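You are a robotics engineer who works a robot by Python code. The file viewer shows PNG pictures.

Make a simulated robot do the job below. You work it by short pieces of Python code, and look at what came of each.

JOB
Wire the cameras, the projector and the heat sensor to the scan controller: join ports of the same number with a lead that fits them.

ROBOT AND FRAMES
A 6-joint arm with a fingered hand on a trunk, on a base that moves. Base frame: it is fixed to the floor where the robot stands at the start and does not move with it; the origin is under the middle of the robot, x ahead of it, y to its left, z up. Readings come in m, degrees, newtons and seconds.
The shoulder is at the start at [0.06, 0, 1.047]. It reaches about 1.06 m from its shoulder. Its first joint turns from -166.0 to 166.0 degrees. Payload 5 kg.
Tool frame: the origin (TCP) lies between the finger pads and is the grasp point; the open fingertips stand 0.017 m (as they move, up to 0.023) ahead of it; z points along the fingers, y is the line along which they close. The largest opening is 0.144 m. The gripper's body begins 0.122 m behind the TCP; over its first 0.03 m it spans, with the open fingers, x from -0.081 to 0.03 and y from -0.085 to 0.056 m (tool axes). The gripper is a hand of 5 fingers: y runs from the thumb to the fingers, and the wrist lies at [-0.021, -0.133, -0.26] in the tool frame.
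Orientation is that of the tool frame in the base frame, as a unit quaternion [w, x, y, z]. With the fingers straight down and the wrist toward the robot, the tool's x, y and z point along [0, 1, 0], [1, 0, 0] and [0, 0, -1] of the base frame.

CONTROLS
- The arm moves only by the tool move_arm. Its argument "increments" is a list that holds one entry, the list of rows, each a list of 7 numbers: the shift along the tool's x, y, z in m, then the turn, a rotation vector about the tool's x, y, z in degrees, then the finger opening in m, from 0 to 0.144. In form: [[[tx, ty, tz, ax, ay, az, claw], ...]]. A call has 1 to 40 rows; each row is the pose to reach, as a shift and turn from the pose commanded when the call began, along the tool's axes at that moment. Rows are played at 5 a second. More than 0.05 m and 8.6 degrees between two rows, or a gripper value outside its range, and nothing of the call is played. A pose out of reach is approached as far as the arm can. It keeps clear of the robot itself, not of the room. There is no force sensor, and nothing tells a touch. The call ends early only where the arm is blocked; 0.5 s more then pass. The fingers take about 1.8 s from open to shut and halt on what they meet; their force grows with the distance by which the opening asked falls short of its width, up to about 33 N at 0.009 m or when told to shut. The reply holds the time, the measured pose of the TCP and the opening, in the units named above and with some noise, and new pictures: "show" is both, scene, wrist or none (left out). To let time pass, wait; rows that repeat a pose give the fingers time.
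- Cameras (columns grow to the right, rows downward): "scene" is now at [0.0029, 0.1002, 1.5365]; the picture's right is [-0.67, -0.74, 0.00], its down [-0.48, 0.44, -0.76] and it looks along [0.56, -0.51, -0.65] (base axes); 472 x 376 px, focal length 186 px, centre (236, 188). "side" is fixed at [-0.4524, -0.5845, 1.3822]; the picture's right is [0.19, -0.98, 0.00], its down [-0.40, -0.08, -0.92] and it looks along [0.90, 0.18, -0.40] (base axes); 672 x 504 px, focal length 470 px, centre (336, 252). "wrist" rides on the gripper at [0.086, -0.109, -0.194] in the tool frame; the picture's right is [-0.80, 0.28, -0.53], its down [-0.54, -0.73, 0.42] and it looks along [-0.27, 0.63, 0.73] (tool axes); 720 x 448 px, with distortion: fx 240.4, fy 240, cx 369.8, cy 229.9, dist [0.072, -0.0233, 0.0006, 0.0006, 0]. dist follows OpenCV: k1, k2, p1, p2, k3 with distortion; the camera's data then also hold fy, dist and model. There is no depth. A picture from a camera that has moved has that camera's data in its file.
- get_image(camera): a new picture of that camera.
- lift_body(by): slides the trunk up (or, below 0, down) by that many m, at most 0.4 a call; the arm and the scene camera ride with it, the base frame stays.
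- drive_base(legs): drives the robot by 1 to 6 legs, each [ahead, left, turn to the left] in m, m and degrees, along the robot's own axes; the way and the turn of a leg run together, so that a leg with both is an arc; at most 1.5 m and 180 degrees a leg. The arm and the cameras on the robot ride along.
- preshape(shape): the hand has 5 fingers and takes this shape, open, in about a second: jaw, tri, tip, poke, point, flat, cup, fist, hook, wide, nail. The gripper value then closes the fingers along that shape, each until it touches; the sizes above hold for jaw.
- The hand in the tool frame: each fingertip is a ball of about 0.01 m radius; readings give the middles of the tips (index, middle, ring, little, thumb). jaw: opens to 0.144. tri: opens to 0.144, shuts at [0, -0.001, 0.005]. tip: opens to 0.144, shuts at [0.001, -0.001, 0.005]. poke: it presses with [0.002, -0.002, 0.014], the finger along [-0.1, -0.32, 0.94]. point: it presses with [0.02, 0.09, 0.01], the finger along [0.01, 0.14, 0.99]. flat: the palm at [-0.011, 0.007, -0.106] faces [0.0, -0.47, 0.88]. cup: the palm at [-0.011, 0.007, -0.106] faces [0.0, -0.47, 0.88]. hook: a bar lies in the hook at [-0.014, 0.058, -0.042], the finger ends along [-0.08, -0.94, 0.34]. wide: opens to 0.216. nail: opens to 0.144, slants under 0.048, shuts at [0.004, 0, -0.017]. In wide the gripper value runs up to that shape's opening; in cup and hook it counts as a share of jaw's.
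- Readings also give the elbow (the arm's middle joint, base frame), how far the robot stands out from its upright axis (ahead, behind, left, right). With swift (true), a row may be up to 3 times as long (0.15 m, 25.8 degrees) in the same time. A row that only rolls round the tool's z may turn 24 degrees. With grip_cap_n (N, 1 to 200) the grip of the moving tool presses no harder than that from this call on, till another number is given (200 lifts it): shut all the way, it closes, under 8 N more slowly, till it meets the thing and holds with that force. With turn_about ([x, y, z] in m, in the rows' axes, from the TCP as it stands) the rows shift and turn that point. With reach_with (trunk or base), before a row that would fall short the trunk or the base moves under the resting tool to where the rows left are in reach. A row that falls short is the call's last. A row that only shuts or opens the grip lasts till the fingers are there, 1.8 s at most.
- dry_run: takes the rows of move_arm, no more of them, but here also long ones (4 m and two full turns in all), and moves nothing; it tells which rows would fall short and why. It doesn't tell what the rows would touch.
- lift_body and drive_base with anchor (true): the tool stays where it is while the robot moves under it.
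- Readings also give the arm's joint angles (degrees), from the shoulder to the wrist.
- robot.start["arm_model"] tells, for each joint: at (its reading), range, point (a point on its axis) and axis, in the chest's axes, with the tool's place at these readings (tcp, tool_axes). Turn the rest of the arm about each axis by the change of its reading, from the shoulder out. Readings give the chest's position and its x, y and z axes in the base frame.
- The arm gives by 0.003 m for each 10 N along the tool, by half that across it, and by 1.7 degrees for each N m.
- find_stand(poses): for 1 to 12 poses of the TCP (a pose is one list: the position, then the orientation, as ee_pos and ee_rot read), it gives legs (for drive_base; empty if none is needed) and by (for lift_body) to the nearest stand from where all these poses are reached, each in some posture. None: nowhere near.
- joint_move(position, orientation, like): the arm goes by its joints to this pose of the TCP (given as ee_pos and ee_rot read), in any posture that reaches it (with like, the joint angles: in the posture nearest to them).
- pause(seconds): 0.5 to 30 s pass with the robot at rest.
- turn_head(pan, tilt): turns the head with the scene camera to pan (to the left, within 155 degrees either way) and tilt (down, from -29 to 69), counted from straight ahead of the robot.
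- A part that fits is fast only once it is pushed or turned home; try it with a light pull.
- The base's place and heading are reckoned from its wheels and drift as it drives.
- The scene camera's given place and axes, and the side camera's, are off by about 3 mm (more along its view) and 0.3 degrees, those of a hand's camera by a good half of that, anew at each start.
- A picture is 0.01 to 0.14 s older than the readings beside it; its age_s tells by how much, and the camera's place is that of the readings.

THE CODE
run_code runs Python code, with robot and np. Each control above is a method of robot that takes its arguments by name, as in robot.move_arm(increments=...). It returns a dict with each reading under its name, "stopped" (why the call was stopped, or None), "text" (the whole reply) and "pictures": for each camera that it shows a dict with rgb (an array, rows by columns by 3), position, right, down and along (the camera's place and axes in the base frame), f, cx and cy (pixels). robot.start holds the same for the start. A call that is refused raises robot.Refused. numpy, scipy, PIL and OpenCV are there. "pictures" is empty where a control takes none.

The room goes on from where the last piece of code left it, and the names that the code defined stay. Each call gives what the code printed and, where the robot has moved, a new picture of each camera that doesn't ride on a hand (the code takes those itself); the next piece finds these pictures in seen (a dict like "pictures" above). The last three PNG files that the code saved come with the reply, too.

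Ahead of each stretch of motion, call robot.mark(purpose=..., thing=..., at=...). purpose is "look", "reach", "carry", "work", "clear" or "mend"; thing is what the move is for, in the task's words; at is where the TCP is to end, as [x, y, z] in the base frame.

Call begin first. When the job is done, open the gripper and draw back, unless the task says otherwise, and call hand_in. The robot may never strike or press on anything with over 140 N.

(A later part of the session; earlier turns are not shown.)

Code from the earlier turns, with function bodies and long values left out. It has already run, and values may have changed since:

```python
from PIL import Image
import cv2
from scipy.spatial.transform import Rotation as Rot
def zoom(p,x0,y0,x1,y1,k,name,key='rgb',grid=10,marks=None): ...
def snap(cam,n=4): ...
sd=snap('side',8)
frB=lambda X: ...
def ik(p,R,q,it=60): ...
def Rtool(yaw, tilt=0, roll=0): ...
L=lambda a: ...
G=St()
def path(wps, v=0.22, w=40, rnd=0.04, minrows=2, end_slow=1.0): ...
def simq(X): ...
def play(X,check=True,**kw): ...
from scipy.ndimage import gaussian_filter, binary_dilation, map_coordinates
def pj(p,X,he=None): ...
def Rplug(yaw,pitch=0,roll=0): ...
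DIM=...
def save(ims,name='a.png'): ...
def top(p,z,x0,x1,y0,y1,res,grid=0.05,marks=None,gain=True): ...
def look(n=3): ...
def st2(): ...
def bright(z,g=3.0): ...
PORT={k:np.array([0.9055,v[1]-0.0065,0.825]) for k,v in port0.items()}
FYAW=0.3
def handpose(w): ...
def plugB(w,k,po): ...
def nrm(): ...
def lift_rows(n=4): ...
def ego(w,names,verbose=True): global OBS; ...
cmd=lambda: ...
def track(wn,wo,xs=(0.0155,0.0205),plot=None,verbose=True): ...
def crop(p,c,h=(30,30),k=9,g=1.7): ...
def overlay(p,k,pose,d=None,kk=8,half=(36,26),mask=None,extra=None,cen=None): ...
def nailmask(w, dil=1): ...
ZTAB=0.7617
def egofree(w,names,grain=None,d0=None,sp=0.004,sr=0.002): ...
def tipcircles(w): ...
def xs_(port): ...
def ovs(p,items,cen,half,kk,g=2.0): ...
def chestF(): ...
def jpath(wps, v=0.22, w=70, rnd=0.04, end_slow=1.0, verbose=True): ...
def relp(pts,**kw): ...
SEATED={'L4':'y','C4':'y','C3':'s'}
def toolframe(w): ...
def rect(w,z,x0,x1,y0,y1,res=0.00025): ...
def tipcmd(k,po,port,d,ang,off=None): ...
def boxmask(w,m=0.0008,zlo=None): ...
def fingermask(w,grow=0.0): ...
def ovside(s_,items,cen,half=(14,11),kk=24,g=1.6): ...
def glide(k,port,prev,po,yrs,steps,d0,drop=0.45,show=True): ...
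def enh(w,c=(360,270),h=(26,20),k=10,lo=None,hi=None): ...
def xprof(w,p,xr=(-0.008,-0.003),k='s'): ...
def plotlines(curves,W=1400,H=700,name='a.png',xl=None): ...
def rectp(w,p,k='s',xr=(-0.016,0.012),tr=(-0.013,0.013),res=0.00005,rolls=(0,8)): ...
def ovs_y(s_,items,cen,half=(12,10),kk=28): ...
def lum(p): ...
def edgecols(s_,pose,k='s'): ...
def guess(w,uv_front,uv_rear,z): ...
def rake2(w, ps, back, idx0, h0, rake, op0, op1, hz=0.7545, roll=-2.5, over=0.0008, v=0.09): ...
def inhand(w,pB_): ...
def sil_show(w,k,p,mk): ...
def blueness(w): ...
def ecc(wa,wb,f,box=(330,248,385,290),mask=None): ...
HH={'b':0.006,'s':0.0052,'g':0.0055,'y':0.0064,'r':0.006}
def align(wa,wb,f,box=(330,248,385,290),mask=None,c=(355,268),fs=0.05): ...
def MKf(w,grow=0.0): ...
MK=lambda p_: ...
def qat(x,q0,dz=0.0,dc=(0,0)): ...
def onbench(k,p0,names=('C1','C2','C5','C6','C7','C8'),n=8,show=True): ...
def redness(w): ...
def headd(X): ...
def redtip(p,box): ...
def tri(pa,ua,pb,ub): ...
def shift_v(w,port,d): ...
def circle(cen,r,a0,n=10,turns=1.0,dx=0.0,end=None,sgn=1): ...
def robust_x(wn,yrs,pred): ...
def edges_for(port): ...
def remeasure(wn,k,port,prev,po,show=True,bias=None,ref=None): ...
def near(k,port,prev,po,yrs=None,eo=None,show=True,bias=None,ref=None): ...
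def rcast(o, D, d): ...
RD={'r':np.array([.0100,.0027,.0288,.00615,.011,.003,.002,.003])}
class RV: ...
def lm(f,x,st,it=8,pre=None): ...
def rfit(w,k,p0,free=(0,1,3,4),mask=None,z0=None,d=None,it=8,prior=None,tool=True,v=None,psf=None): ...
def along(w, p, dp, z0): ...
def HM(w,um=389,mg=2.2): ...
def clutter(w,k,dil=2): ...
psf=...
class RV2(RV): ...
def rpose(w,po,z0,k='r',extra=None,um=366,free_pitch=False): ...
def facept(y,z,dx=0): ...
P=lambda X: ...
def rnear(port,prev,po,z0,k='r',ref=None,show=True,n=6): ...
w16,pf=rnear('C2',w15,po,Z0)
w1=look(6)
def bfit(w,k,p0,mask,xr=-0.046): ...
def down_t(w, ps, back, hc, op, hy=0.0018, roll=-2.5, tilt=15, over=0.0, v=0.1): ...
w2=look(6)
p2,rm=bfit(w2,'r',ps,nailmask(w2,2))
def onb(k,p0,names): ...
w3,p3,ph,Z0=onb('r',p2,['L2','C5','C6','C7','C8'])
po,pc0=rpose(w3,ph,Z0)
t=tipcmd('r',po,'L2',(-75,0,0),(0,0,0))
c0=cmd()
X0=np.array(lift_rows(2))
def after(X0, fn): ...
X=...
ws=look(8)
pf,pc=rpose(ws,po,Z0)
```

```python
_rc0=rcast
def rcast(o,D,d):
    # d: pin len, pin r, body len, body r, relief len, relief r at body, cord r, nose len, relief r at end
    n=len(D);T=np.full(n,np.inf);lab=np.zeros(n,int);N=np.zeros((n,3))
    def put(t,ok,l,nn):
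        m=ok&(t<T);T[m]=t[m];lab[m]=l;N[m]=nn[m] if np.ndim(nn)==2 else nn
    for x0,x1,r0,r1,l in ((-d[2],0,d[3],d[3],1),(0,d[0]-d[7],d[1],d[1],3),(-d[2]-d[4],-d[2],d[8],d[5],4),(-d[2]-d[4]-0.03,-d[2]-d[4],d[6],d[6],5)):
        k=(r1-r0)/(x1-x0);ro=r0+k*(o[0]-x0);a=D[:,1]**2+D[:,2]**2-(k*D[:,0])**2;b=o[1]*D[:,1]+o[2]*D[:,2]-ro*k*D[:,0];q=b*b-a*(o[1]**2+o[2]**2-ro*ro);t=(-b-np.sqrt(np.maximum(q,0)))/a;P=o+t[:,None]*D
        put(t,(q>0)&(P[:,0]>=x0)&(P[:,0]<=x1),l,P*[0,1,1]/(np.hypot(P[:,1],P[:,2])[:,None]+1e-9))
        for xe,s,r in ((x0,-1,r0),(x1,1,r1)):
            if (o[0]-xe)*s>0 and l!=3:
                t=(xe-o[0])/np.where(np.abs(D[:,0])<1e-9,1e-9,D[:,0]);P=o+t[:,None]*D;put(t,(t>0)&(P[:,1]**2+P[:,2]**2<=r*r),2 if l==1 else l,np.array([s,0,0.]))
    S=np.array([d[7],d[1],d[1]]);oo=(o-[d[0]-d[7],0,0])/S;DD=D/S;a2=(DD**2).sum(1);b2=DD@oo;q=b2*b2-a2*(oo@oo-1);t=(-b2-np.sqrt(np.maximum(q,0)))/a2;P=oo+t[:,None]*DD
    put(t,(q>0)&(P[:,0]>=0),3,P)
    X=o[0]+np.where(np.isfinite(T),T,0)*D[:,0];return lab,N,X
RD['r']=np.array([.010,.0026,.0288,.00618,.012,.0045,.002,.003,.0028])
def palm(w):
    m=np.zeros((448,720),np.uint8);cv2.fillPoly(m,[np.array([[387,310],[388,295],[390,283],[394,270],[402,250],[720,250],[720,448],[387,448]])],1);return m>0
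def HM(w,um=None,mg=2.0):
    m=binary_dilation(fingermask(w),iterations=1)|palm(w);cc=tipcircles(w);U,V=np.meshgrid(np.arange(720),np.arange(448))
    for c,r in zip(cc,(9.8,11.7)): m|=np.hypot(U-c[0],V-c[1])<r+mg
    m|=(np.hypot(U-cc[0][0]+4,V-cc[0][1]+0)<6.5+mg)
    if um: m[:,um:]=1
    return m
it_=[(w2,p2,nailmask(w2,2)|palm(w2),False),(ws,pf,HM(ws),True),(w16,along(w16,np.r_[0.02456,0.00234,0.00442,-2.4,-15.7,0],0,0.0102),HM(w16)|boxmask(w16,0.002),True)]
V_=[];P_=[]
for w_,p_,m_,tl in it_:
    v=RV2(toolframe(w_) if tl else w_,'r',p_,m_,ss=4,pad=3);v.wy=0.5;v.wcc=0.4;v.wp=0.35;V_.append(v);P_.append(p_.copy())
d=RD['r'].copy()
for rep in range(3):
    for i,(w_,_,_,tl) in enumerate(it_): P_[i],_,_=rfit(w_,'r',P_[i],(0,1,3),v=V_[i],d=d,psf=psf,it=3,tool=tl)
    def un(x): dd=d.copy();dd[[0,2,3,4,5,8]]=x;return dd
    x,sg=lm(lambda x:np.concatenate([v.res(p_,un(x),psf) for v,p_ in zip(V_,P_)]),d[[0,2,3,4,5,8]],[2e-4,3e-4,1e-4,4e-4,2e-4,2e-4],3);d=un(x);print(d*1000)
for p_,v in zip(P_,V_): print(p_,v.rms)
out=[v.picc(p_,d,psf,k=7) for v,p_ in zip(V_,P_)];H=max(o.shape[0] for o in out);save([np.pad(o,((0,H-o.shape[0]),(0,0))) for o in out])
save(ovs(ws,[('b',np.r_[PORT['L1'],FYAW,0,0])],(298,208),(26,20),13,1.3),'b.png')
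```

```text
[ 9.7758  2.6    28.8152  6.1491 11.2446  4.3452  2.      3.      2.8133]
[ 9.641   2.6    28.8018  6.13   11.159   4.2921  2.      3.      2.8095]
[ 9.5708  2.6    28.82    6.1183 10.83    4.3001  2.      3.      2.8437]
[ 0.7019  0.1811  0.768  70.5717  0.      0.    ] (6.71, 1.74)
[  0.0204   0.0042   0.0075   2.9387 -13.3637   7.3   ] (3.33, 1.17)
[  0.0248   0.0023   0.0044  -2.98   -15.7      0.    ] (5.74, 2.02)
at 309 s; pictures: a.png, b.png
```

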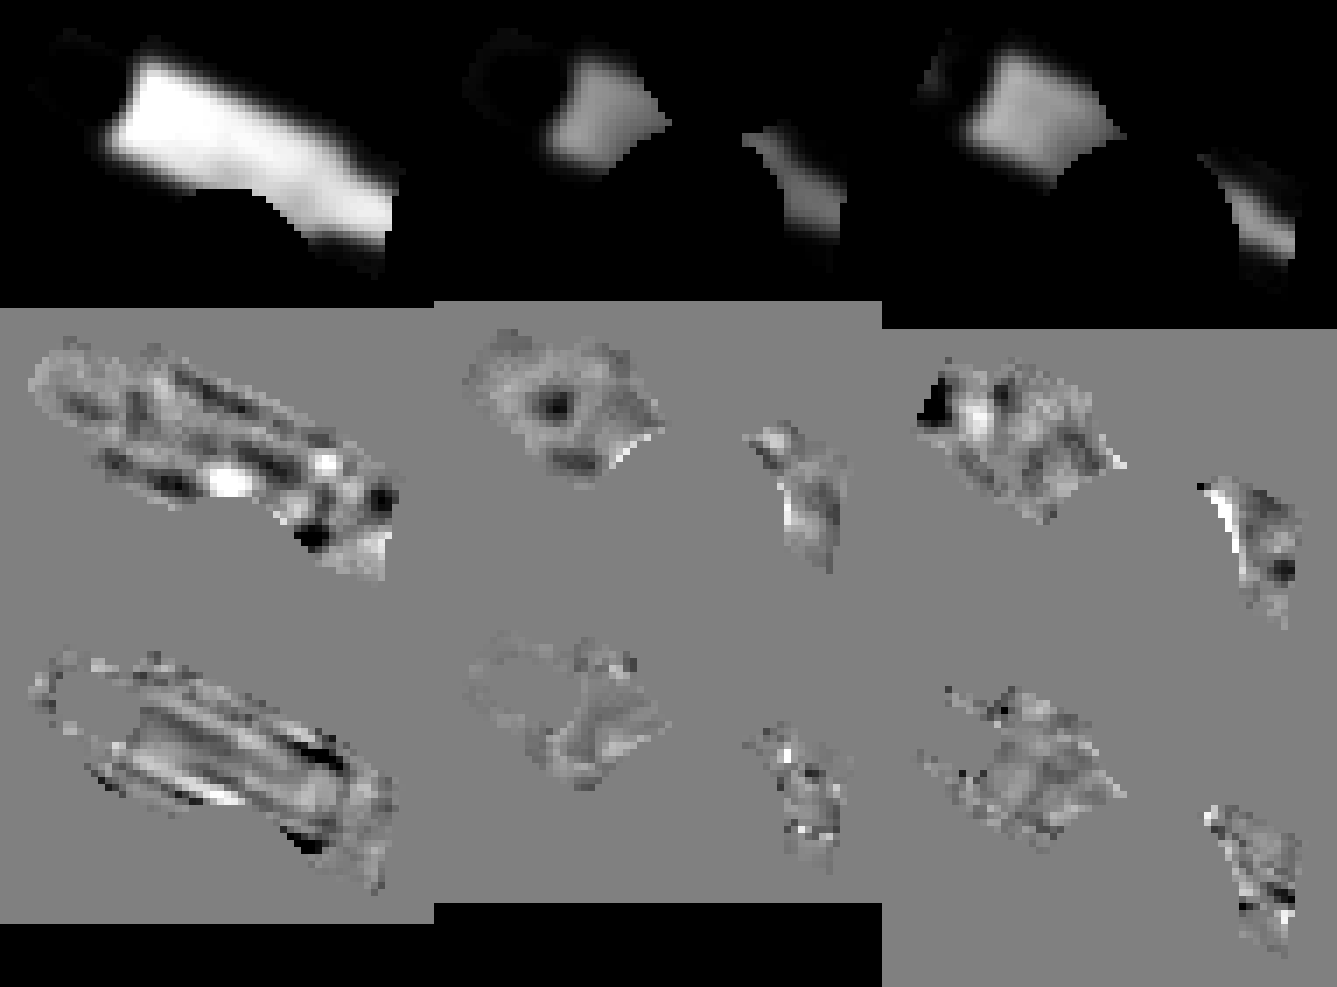

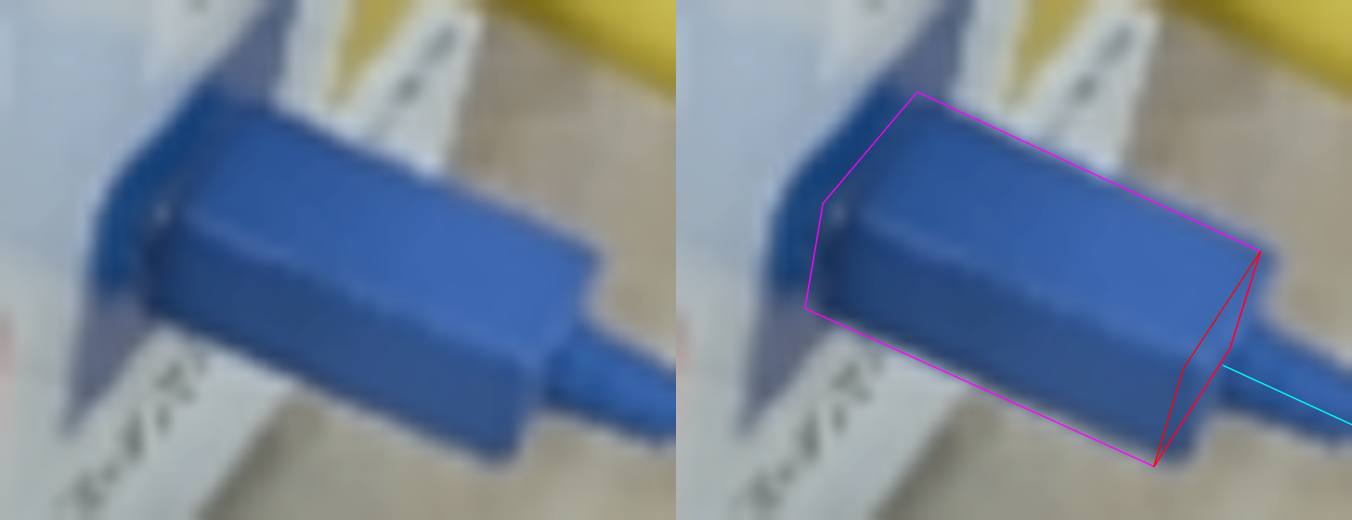

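```python
RD['r']=d.copy();RD['r'][0]=0.0098;RD['r'][3]=0.00615;DIM['r'][0]=0.0098
rows=[]
for port,k in (('L4','y'),('S3','s'),('C2','r')):
    fl=np.r_[PORT[port],FYAW,0,0];c=pj(ws,PORT[port]-[0.014,0,0]);rows.append(np.hstack(ovs(ws,[(k,fl)],c,(24,15),14,1.3)))
Image.fromarray(np.vstack(rows)).save('a.png')
rows=[]
for w_ in (w1,w2,w3):
    fl=np.r_[PORT['L1'],FYAW,0,0];c=pj(w_,PORT['L1']-[0.014,0,0]);rows.append(np.hstack(ovs(w_,[('b',fl)],c,(20,15),14,1.3)))
Image.fromarray(np.vstack(rows)).save('b.png')
print(DIM)
```

```text
{'y': [0.029, 0.0031, 0.0031, 0.0297, 0.0064, 0.0064], 'r': [0.0098, 0.0027, 0.0027, 0.0288, 0.00615, 0.00615], 'b': [0.012, 0.0058, 0.0039, 0.0287, 0.0075, 0.0058], 'g': [np.float64(0.009059399999999999), np.float64(0.0070462), np.float64(0.00221452), np.float64(0.029694699999999997), np.float64(0.009864679999999999), np.float64(0.005536299999999999)], 's': [np.float64(0.008809926295444236), np.float64(0.0057707627479470554), np.float64(0.0022), np.float64(0.02959980342149776), np.float64(0.008156595133847751), np.float64(0.005235658612507718)]}
at 309 s; pictures: a.png, b.png
```

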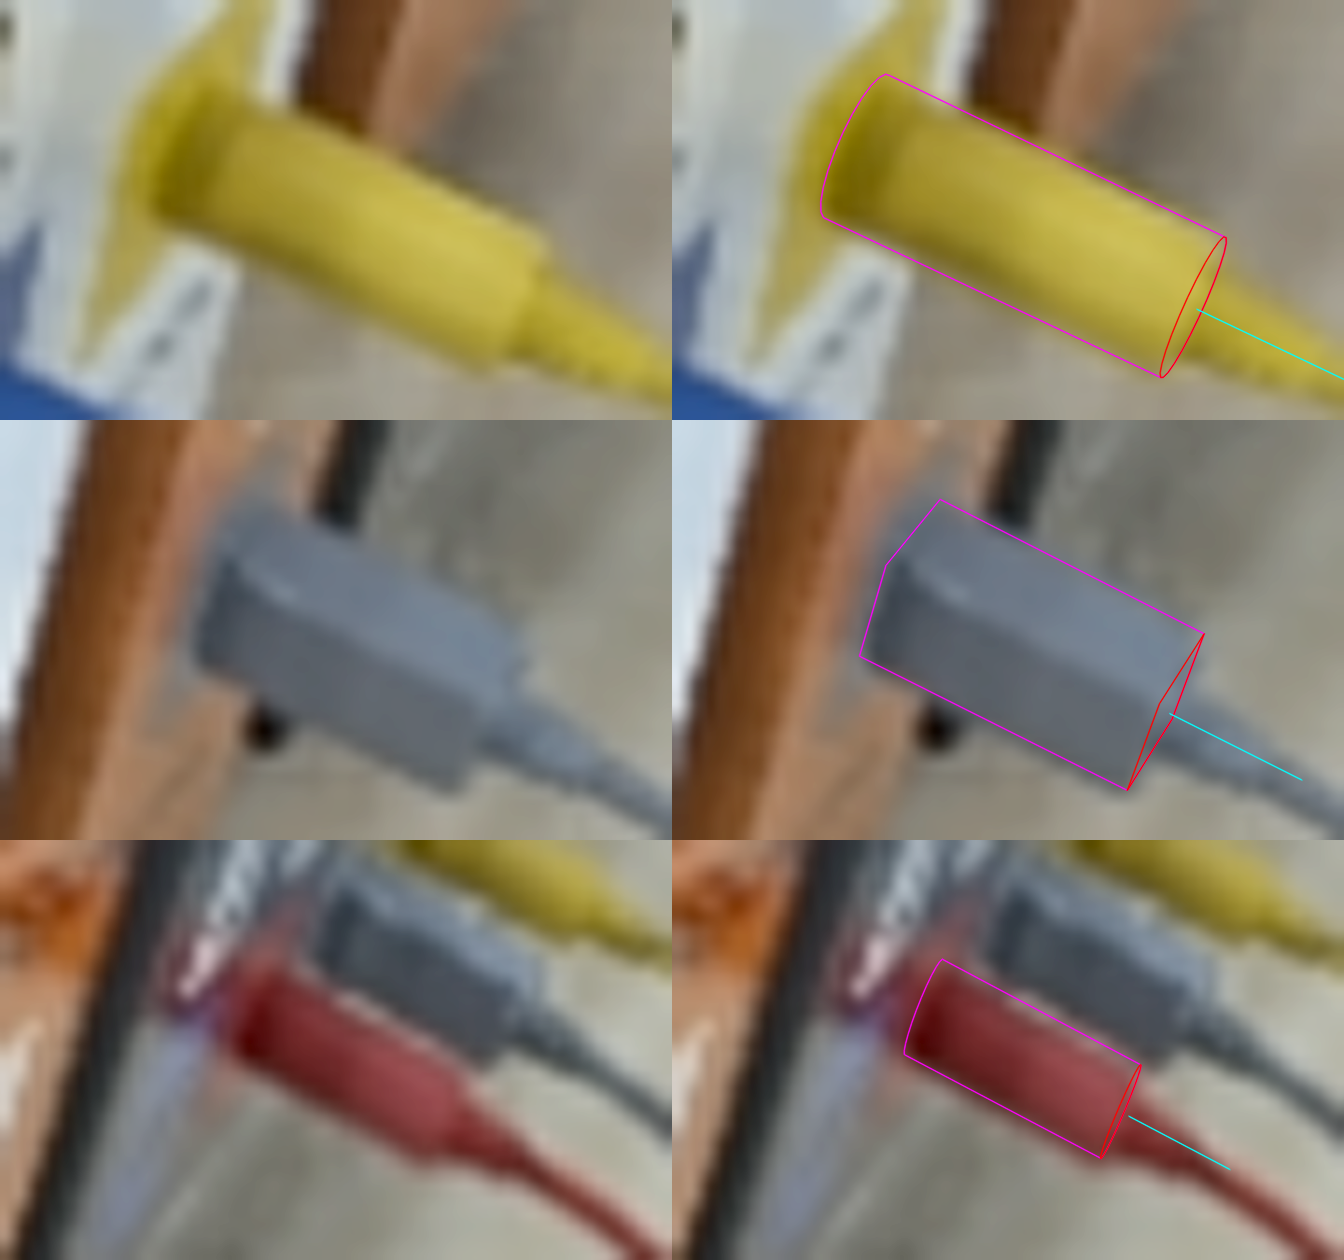

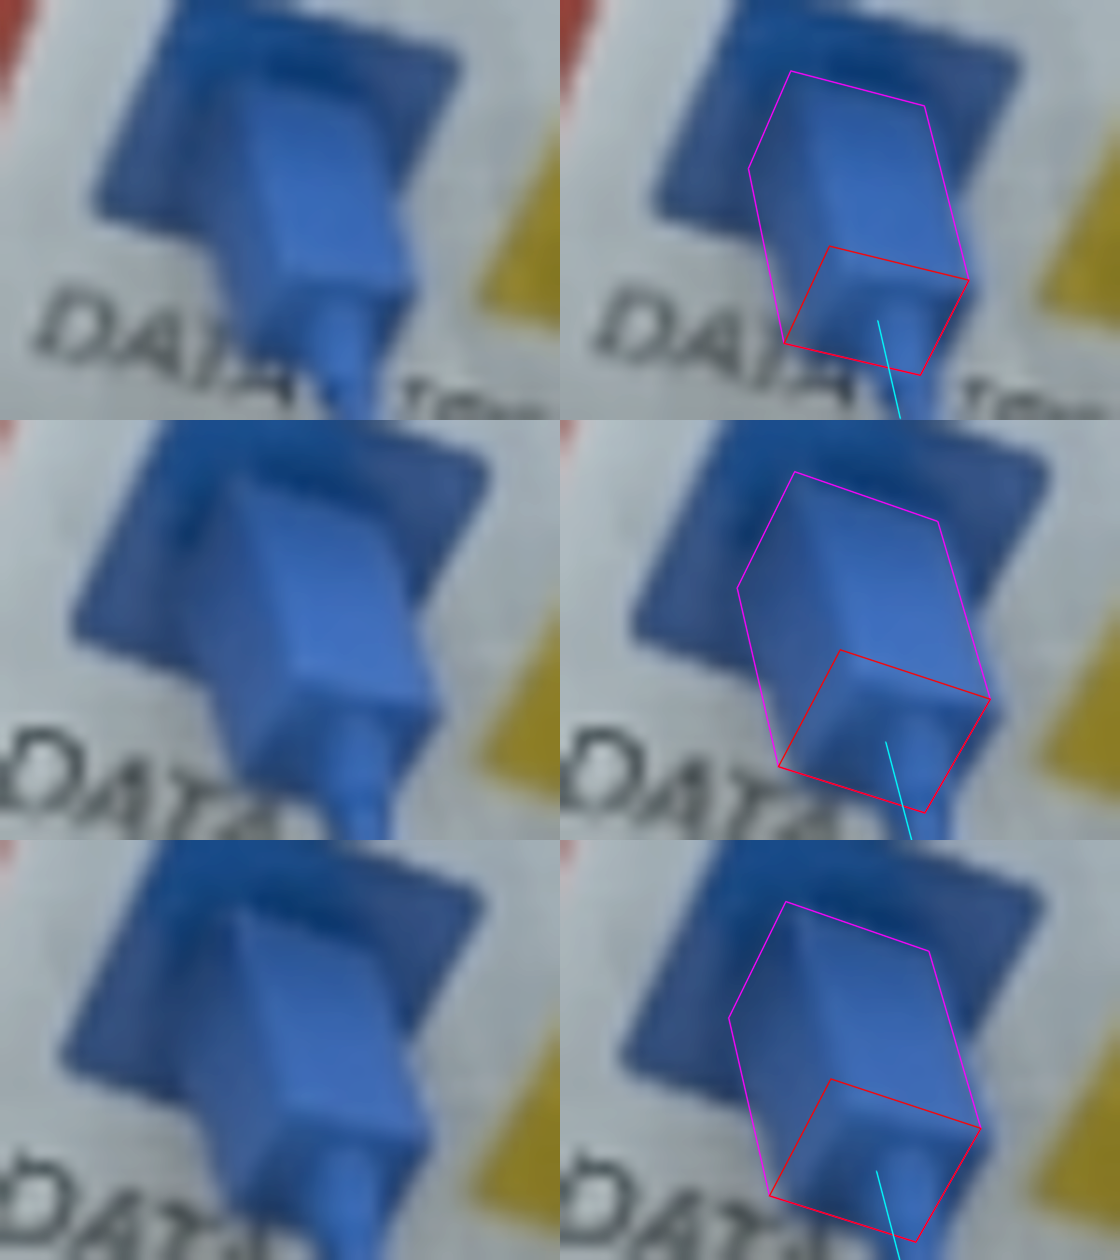

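```python
def rpose(w,po,z0,k='r',extra=None,verbose=True):
    mk=clutter(w,k)
    if extra is not None: mk|=extra
    v=RV2(toolframe(w),k,po,HM(w,366)|mk,ss=4,pad=4);v.wy=0.001;v.wcc=1;pc,sg,_=rfit(w,k,po,z0=z0,v=v,psf=psf,it=6)
    v=RV2(toolframe(w),k,po,HM(w)|mk,ss=4,pad=3);v.wy=0.5;v.wcc=0.4;v.wp=0.35;p,_,_=rfit(w,k,po,(0,1,3),z0=z0,v=v,psf=psf,it=4)
    if verbose: print('in hand',(p[:3]*1000).round(2),p[3:5].round(1),'colour pitch',pc[4].round(1),'+-',sg[3].round(1),v.rms)
    return p,pc[4]
pa,_=rpose(w3,po,Z0);pb,_=rpose(ws,po,Z0);print(tipcircles(w3),tipcircles(ws))
```

```text
in hand [20.01  4.36  7.55] [  2.3 -13.4] colour pitch -13.6 +- 0.3 (5.24, 1.22)
in hand [20.08  4.22  7.53] [  2.9 -13.4] colour pitch -14.9 +- 0.5 (4.42, 1.44)
[[372.1607 263.9927]
 [367.0374 288.717 ]] [[371.9441 264.554 ]
 [367.0953 288.3196]]
at 309 s; pictures: none, as the robot has not moved
```

```python
po=along(ws,pb,-0.8,Z0);po[3]-=0.4;po[5]=7.3;OFF=handpose(ws)[0]-G.cp;print(po,OFF)
t=tipcmd('r',po,'L2',(-3.6,0,0),(0,0,0));a=t.copy();a[:3]-=0.012*nrm()
robot.mark(purpose='carry',thing='red lead plug to port 2 of the left camera',at=L(frB(t[:3])))
X=path([[*a,0],[*t,0]],v=0.07,w=15,rnd=0.004,end_slow=1.6);print(len(X));play(X)
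w5,pf=rnear('L2',ws,po,Z0)
```

```text
[  0.02     0.0041   0.0073   2.0449 -14.1637   7.3   ] [ 0.002  -0.0006 -0.0006]
9
in hand [20.    4.15  7.31] [  2.6 -14.2] colour pitch -14.3 +- 0.6 (3.75, 1.49)
dev [ 0.7 -1.5 -0.1] tips [  5.7  11.4 -14.8   2.3 -15.2 -17.7] hand-cmd [ 1.38 -0.28 -0.17] edge [-0.32 -0.26 -0.22] cam x 5.5
plug change [-0.01  0.06  0.58] >> tip [-4.25  0.46  0.55] [ 1.   0.2 -0.2] if unmoved [-4.24  0.31  0.57]
at 312 s; pictures: scene, side, a.png
```

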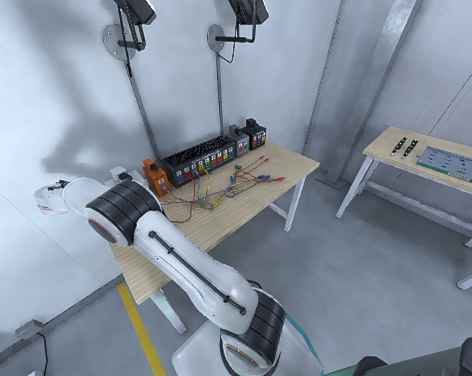

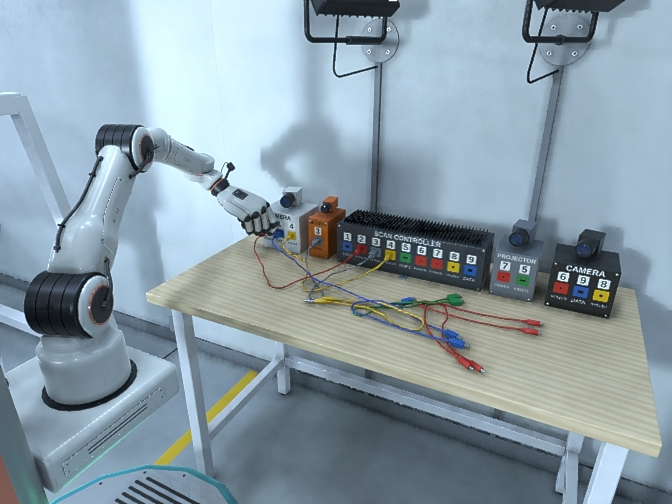

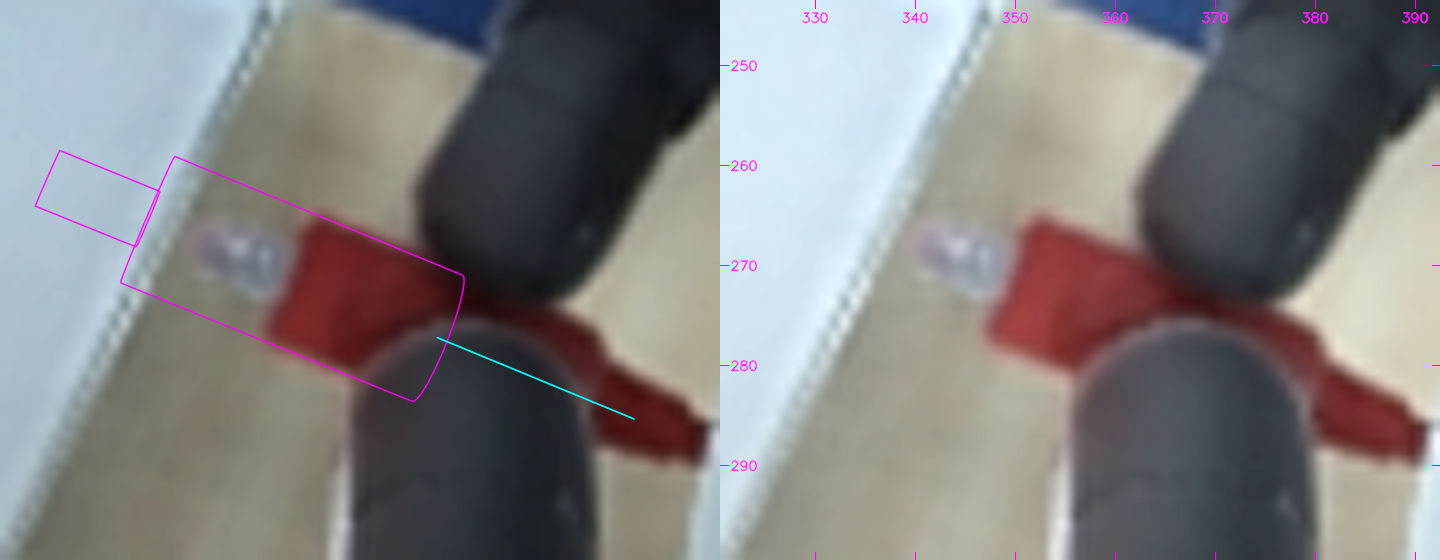

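```python
robot.mark(purpose='work',thing='red lead plug into port 2 of the left camera',at=L(frB(G.cp+[0.016,0,0])))
po=pf.copy();relp([(1.5,-0.3,-0.35),(3.3,-0.35,-0.4),(5.0,-0.35,-0.4),(6.8,-0.35,-0.4)],grip_cap_n=17)
w6,pf=rnear('L2',w5,po,Z0)
```

```text
in hand [19.89  4.02  7.34] [  2.4 -14.2] colour pitch -11.9 +- 0.6 (3.65, 1.39)
dev [1.5 1.5 1.1] tips [  5.7  11.4 -14.8   2.3 -15.2 -17.7] hand-cmd [ 2.11 -0.06 -0.04] edge [1.2  1.21 1.31] cam x 13.2
plug change [-0.12 -0.13 -0.19] >> tip [3.17 0.2  0.3 ] [ 0.7  0.2 -0.2] if unmoved [3.29 0.36 0.28]
at 313 s; pictures: scene, side, a.png
```

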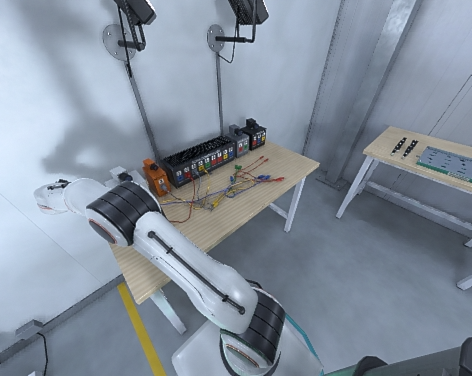

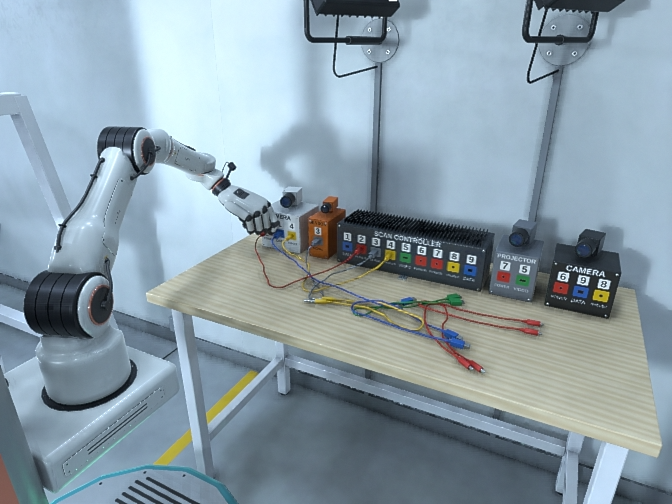

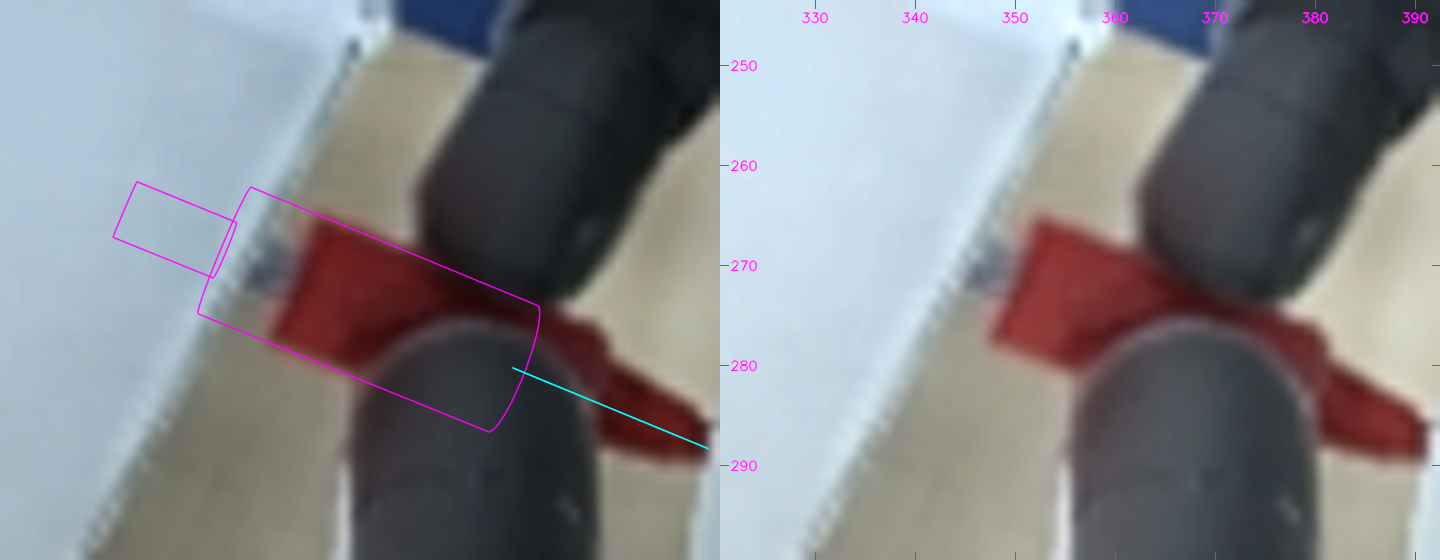

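```python
po=pf.copy();relp([(2.5,0,0),(5,0,0),(7.5,0,0),(10,0,0),(12,0,0),(13.5,0,0)],grip_cap_n=18)
w7,pf=rnear('L2',w6,po,Z0)
```

```text
in hand [17.96  3.7   7.83] [  2.  -14.2] colour pitch -14.2 +- 2854.3 (8.99, 2.01)
dev [-1.3  0.1  1.1] tips [  5.   11.4 -16.3   0.3 -14.7 -18. ] hand-cmd [-0.61 -0.25 -0.23] edge [-0.56  1.66  1.81] cam x 24.4
plug change [-1.92 -0.32 -0.42] >> tip [11.97 -0.34  0.13] [ 0.1  0.3 -0.2] if unmoved [13.96 -0.02  0.1 ]
at 314 s; pictures: scene, side, a.png
```

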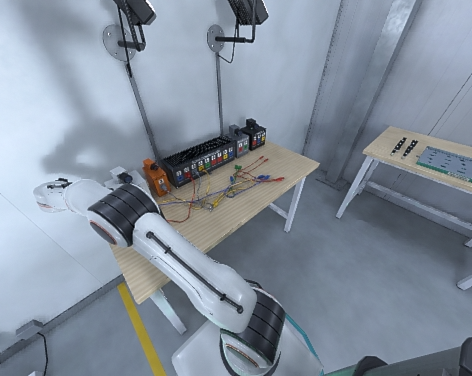

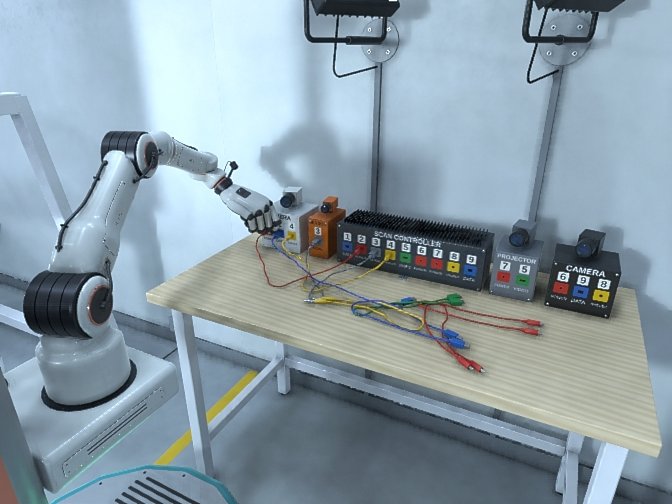

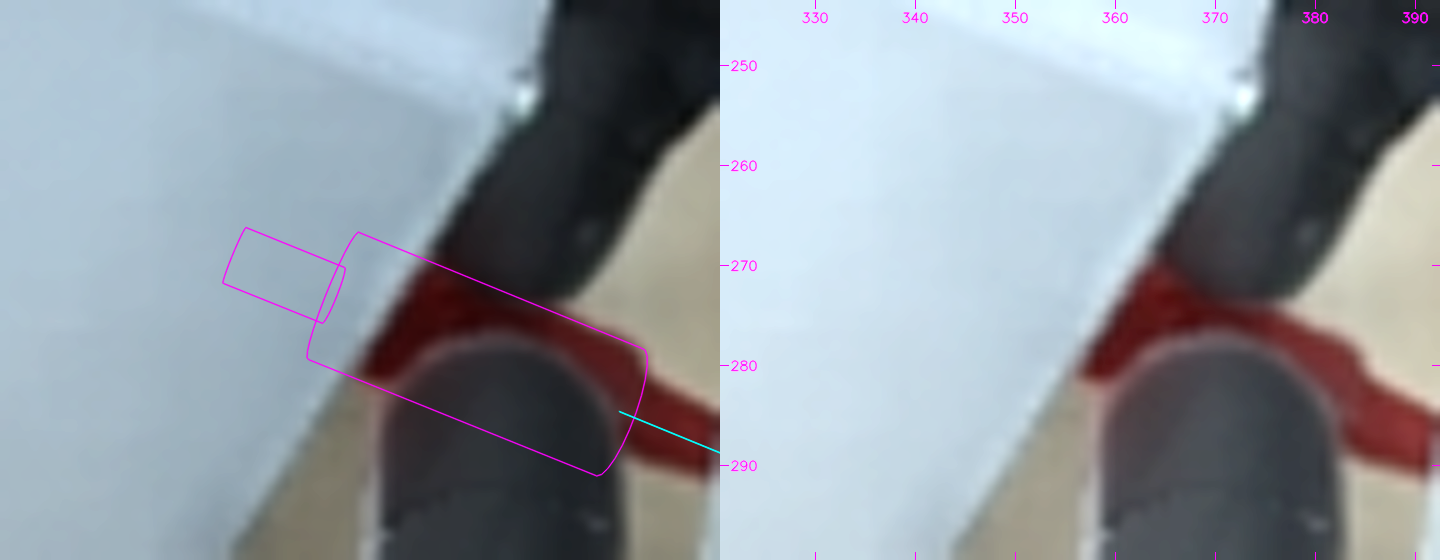

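```python
po=pf.copy();relp([(1.5,0,0),(1.5,0,0),(-2.0,0,0),(-5.0,0,0)])
relp([(0,0,0),(-2.5,0,0),(-4.5,0,0)],grip_cap_n=3)
w8,pf=rnear('L2',w7,po,Z0)
```

```text
in hand [17.62  4.27  7.92] [  0.2 -14.2] colour pitch -9.9 +- 12.6 (5.46, 1.52)
dev [ 4.8 -0.8  0.3] tips [  4.9  11.1 -14.3   2.1 -16.3 -18. ] hand-cmd [ 5.49 -0.42 -0.16] edge [0.98 1.15 1.24] cam x 20.3
plug change [-0.35  0.56 -1.81] >> tip [ 8.2  -0.15  0.18] [-1.4  0.5  0.3] if unmoved [ 8.54 -0.42  0.21]
at 316 s; pictures: scene, side, a.png
```

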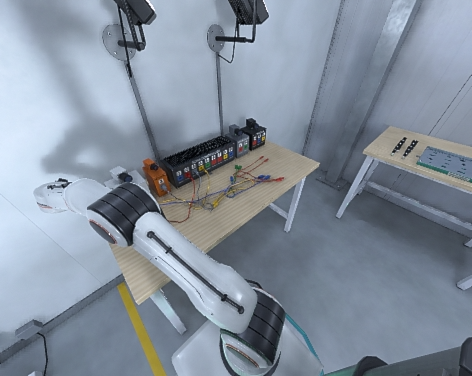

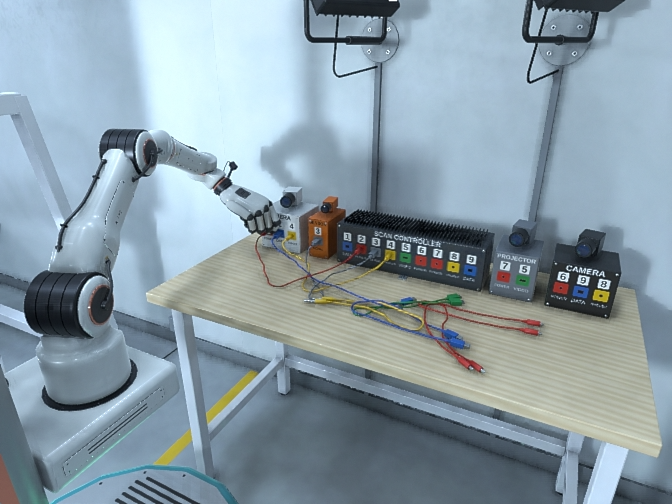

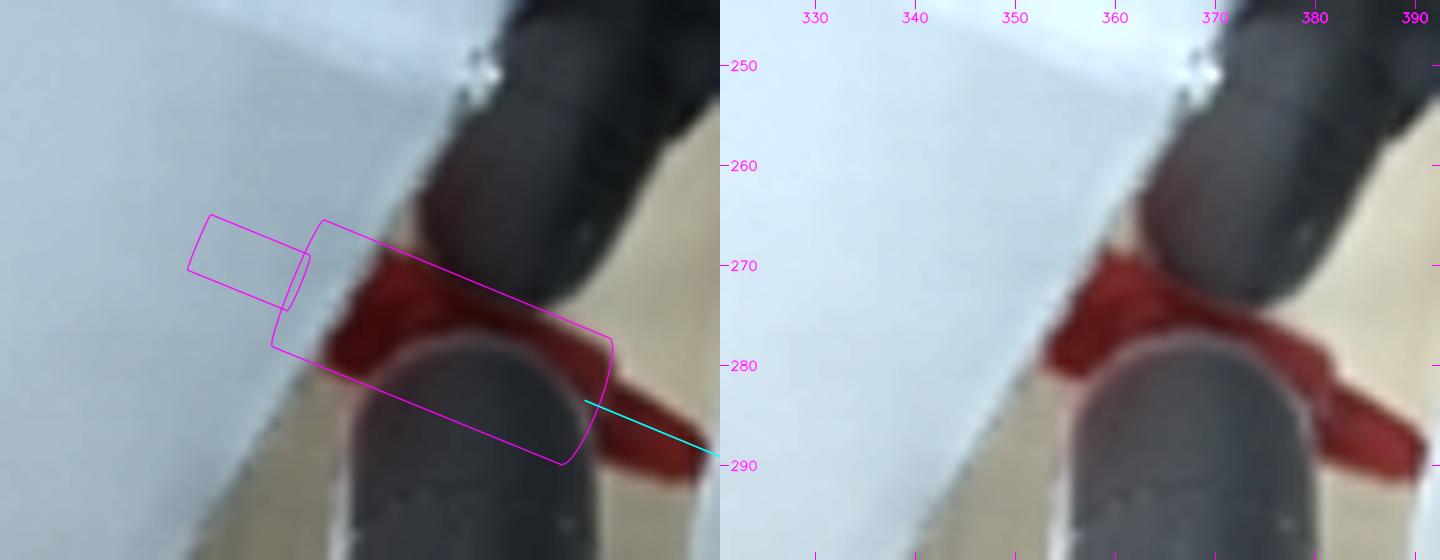

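```python
SEATED['L2']='r';c0=G.cp.copy();pr=G.cpar.copy();OFF=np.array([0.0018,-0.0003,-0.0002])
def ballcmd(P,yaw,tilt,roll,hy=0.0018,off=None):
    R=Rot.from_euler('ZXY',[yaw,roll,-tilt],degrees=True).as_matrix();return np.r_[np.array(P)-R@[0.0042,hy,0.0172]-(OFF if off is None else off),yaw,tilt,roll]
tF=ballcmd(PORT['L1']+[-0.044,-0.001,0.0065],0,20,1.0);print(tF,c0)
robot.mark(purpose='clear',thing='red lead plug in port 2 of the left camera',at=L(frB(c0+[-0.005,0,0.028])))
play([np.r_[c0+[0.003,0,0],pr,0.021]],grip_cap_n=5)
up=tF.copy();up[2]+=0.017
X=path([[*(c0+[-0.002,0,0.028]),*pr,0.021],[*(tF[:3]+[0,0,0.03]),*tF[3:],0.017],[*up,0.017]],v=0.1,w=25,rnd=0.012)
robot.mark(purpose='mend',thing='blue lead plug in port 1 of the left camera',at=L(frB(up[:3])))
play(X);w1=look(6);st2();w1['corr']=w8['corr'].copy()
for i in range(2): track(w1,ws,xs=xs_('L1'),verbose=i==1)
o,R=handpose(w1);print('hand-cmd',(o-G.cp)*1000,'tips',[((o+R@(t*[1,-1,-1])-PORT['L1'])*1000).round(1) for t in G.tips])
save(ovs(w1,[('b',np.r_[PORT['L1'],FYAW,0,0]),('r',np.r_[PORT['L2'],FYAW,0,0]),('y',np.r_[PORT['L4'],FYAW,0,0])],(355,285),(55,65),6,1.3))
```

```text
[ 0.8623  0.1134  0.8097  0.     20.      1.    ] [0.8836 0.1559 0.8094]
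t 319.1 tcp [0.8662 0.1132 0.8256] [-0.02 19.94  1.03] dev mm [ 3.9 -0.2 -1.2] [-0.02 -0.06  0.03] open 0.0201 tips [  3.6  20.1 -16.5   2.7 -19.1 -18.5]
track n 13 dy,dz mm [-0.99 -2.91] roll 0.08 last [ 0.72 -0.97 -2.76] tip sig mm [0.28 0.34] rms deg 0.088 angles [22 24 40 65 72 73 20 21 22 24 65 72 73]
hand-cmd [ 4.5847 -0.4272 -5.958 ] tips [array([-41.6, -23.1,  16.4]), array([-43.1,  16.1,  18.8])]
at 319 s; pictures: scene, side, a.png
```

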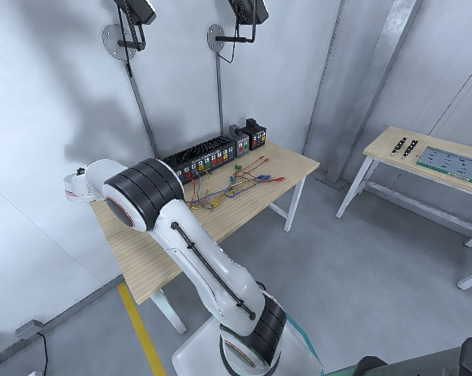

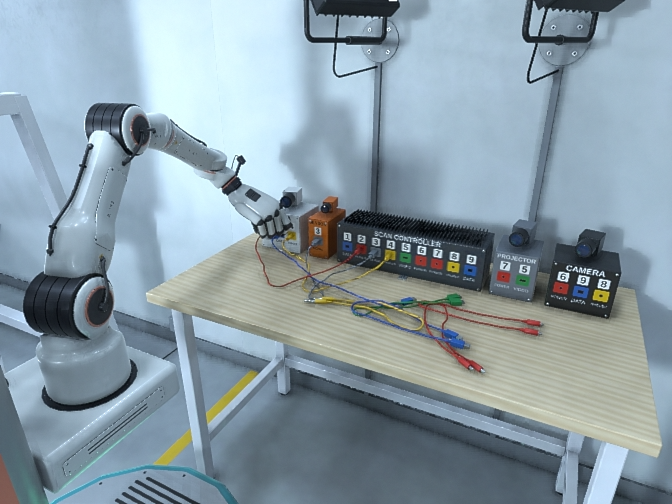

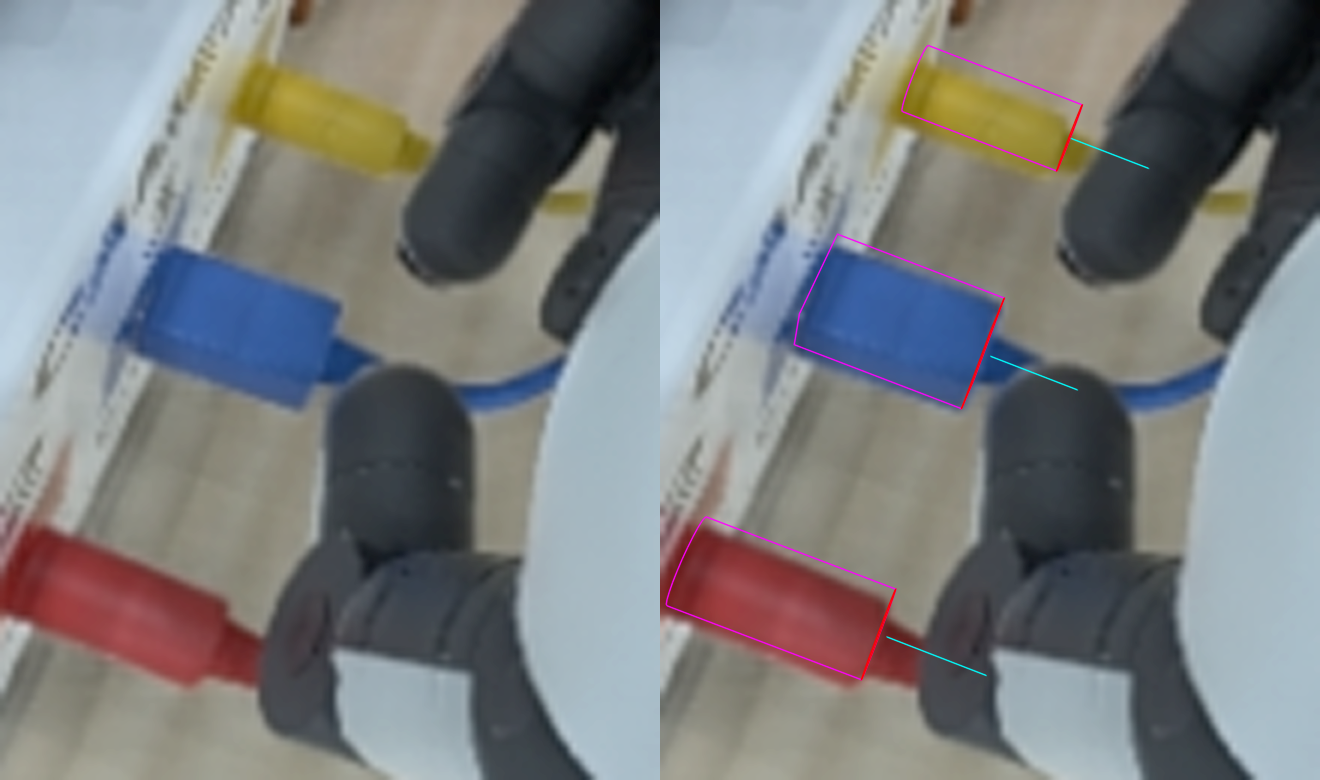

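```python
w1['corr']=w8['corr'].copy()
save(ovs(w1,[('b',np.r_[PORT['L1'],FYAW,0,0])],(338,274),(26,22),14,1.5),'a.png')
xs,im=rect(w1,0.821+0.0058,0.868,0.912,PORT['L1'][1]-0.02,PORT['L1'][1]+0.02,0.0001)
ims=[]
for port,h in (('L2',0.003),('L1',0.0058),('L4',0.003)):
    xs,im=rect(w1,PORT[port][2]+h,PORT[port][0]-0.042,PORT[port][0]+0.006,PORT[port][1]-0.016,PORT[port][1]+0.016,0.00007);im=np.ascontiguousarray(np.clip(im[::-1,::-1]*1.5,0,255).astype(np.uint8))
    for x in (0,-0.0288,-0.0297): r=int((0.006-x)/0.00007);cv2.line(im,(0,r),(60,r),(255,0,255),1);cv2.line(im,(im.shape[1]-60,r),(im.shape[1],r),(255,0,255),1)
    ims.append(im[:680,:450])
save(ims,'b.png')
```

```text
at 319 s; pictures: a.png, b.png
```

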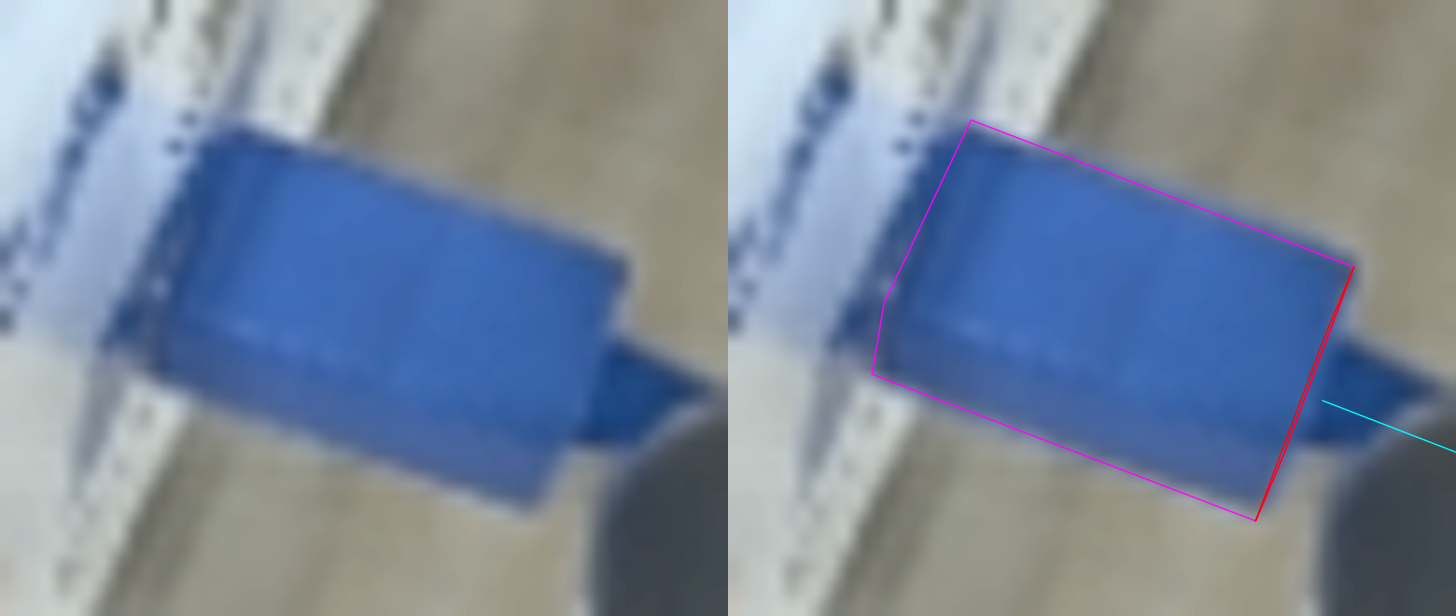

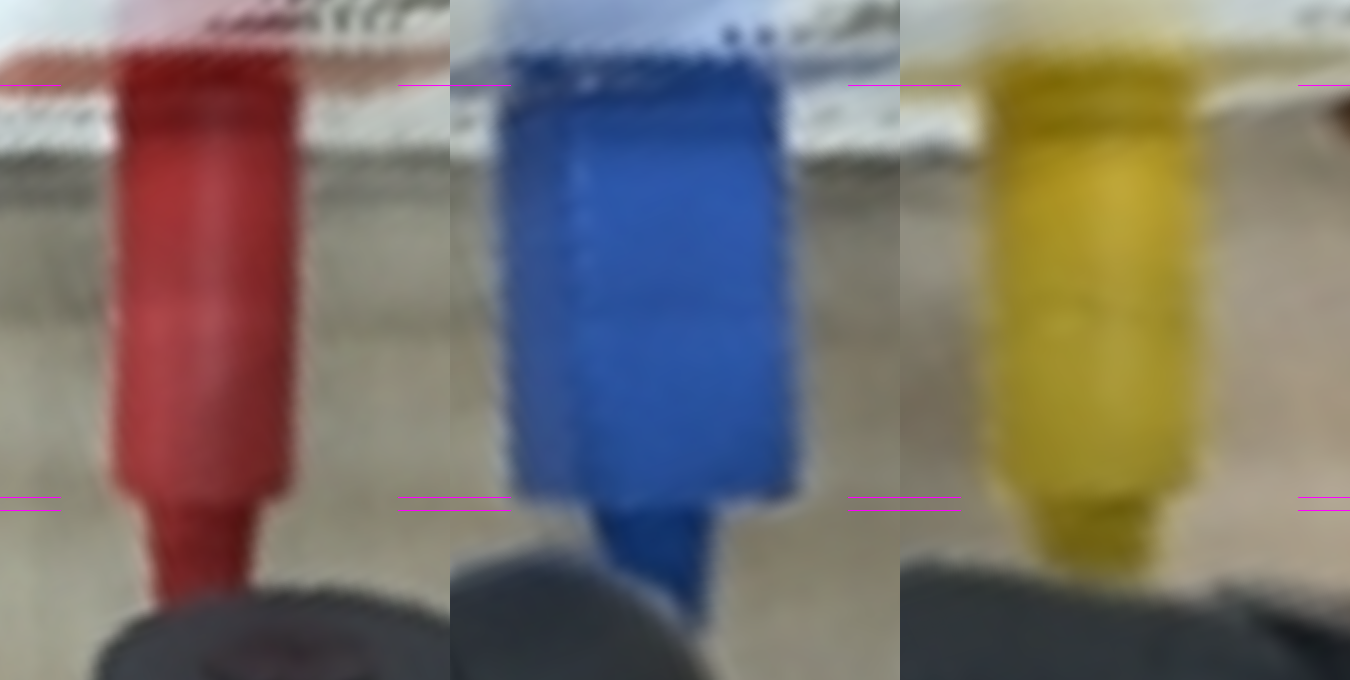

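```python
s1=snap('side',10);s1['corr']=sd['corr'].copy()
save([top(s1,ZTAB+0.005,0.52,0.90,-0.72,-0.05,0.0005,grid=0.02)],'a.png')
save([crop(s1,(420,325),(110,60),7,1.3)],'b.png')
save([crop(ws,(430,130),(55,40),12,1.3)],'c.png')
```

```text
at 319 s; pictures: a.png, b.png, c.png
```

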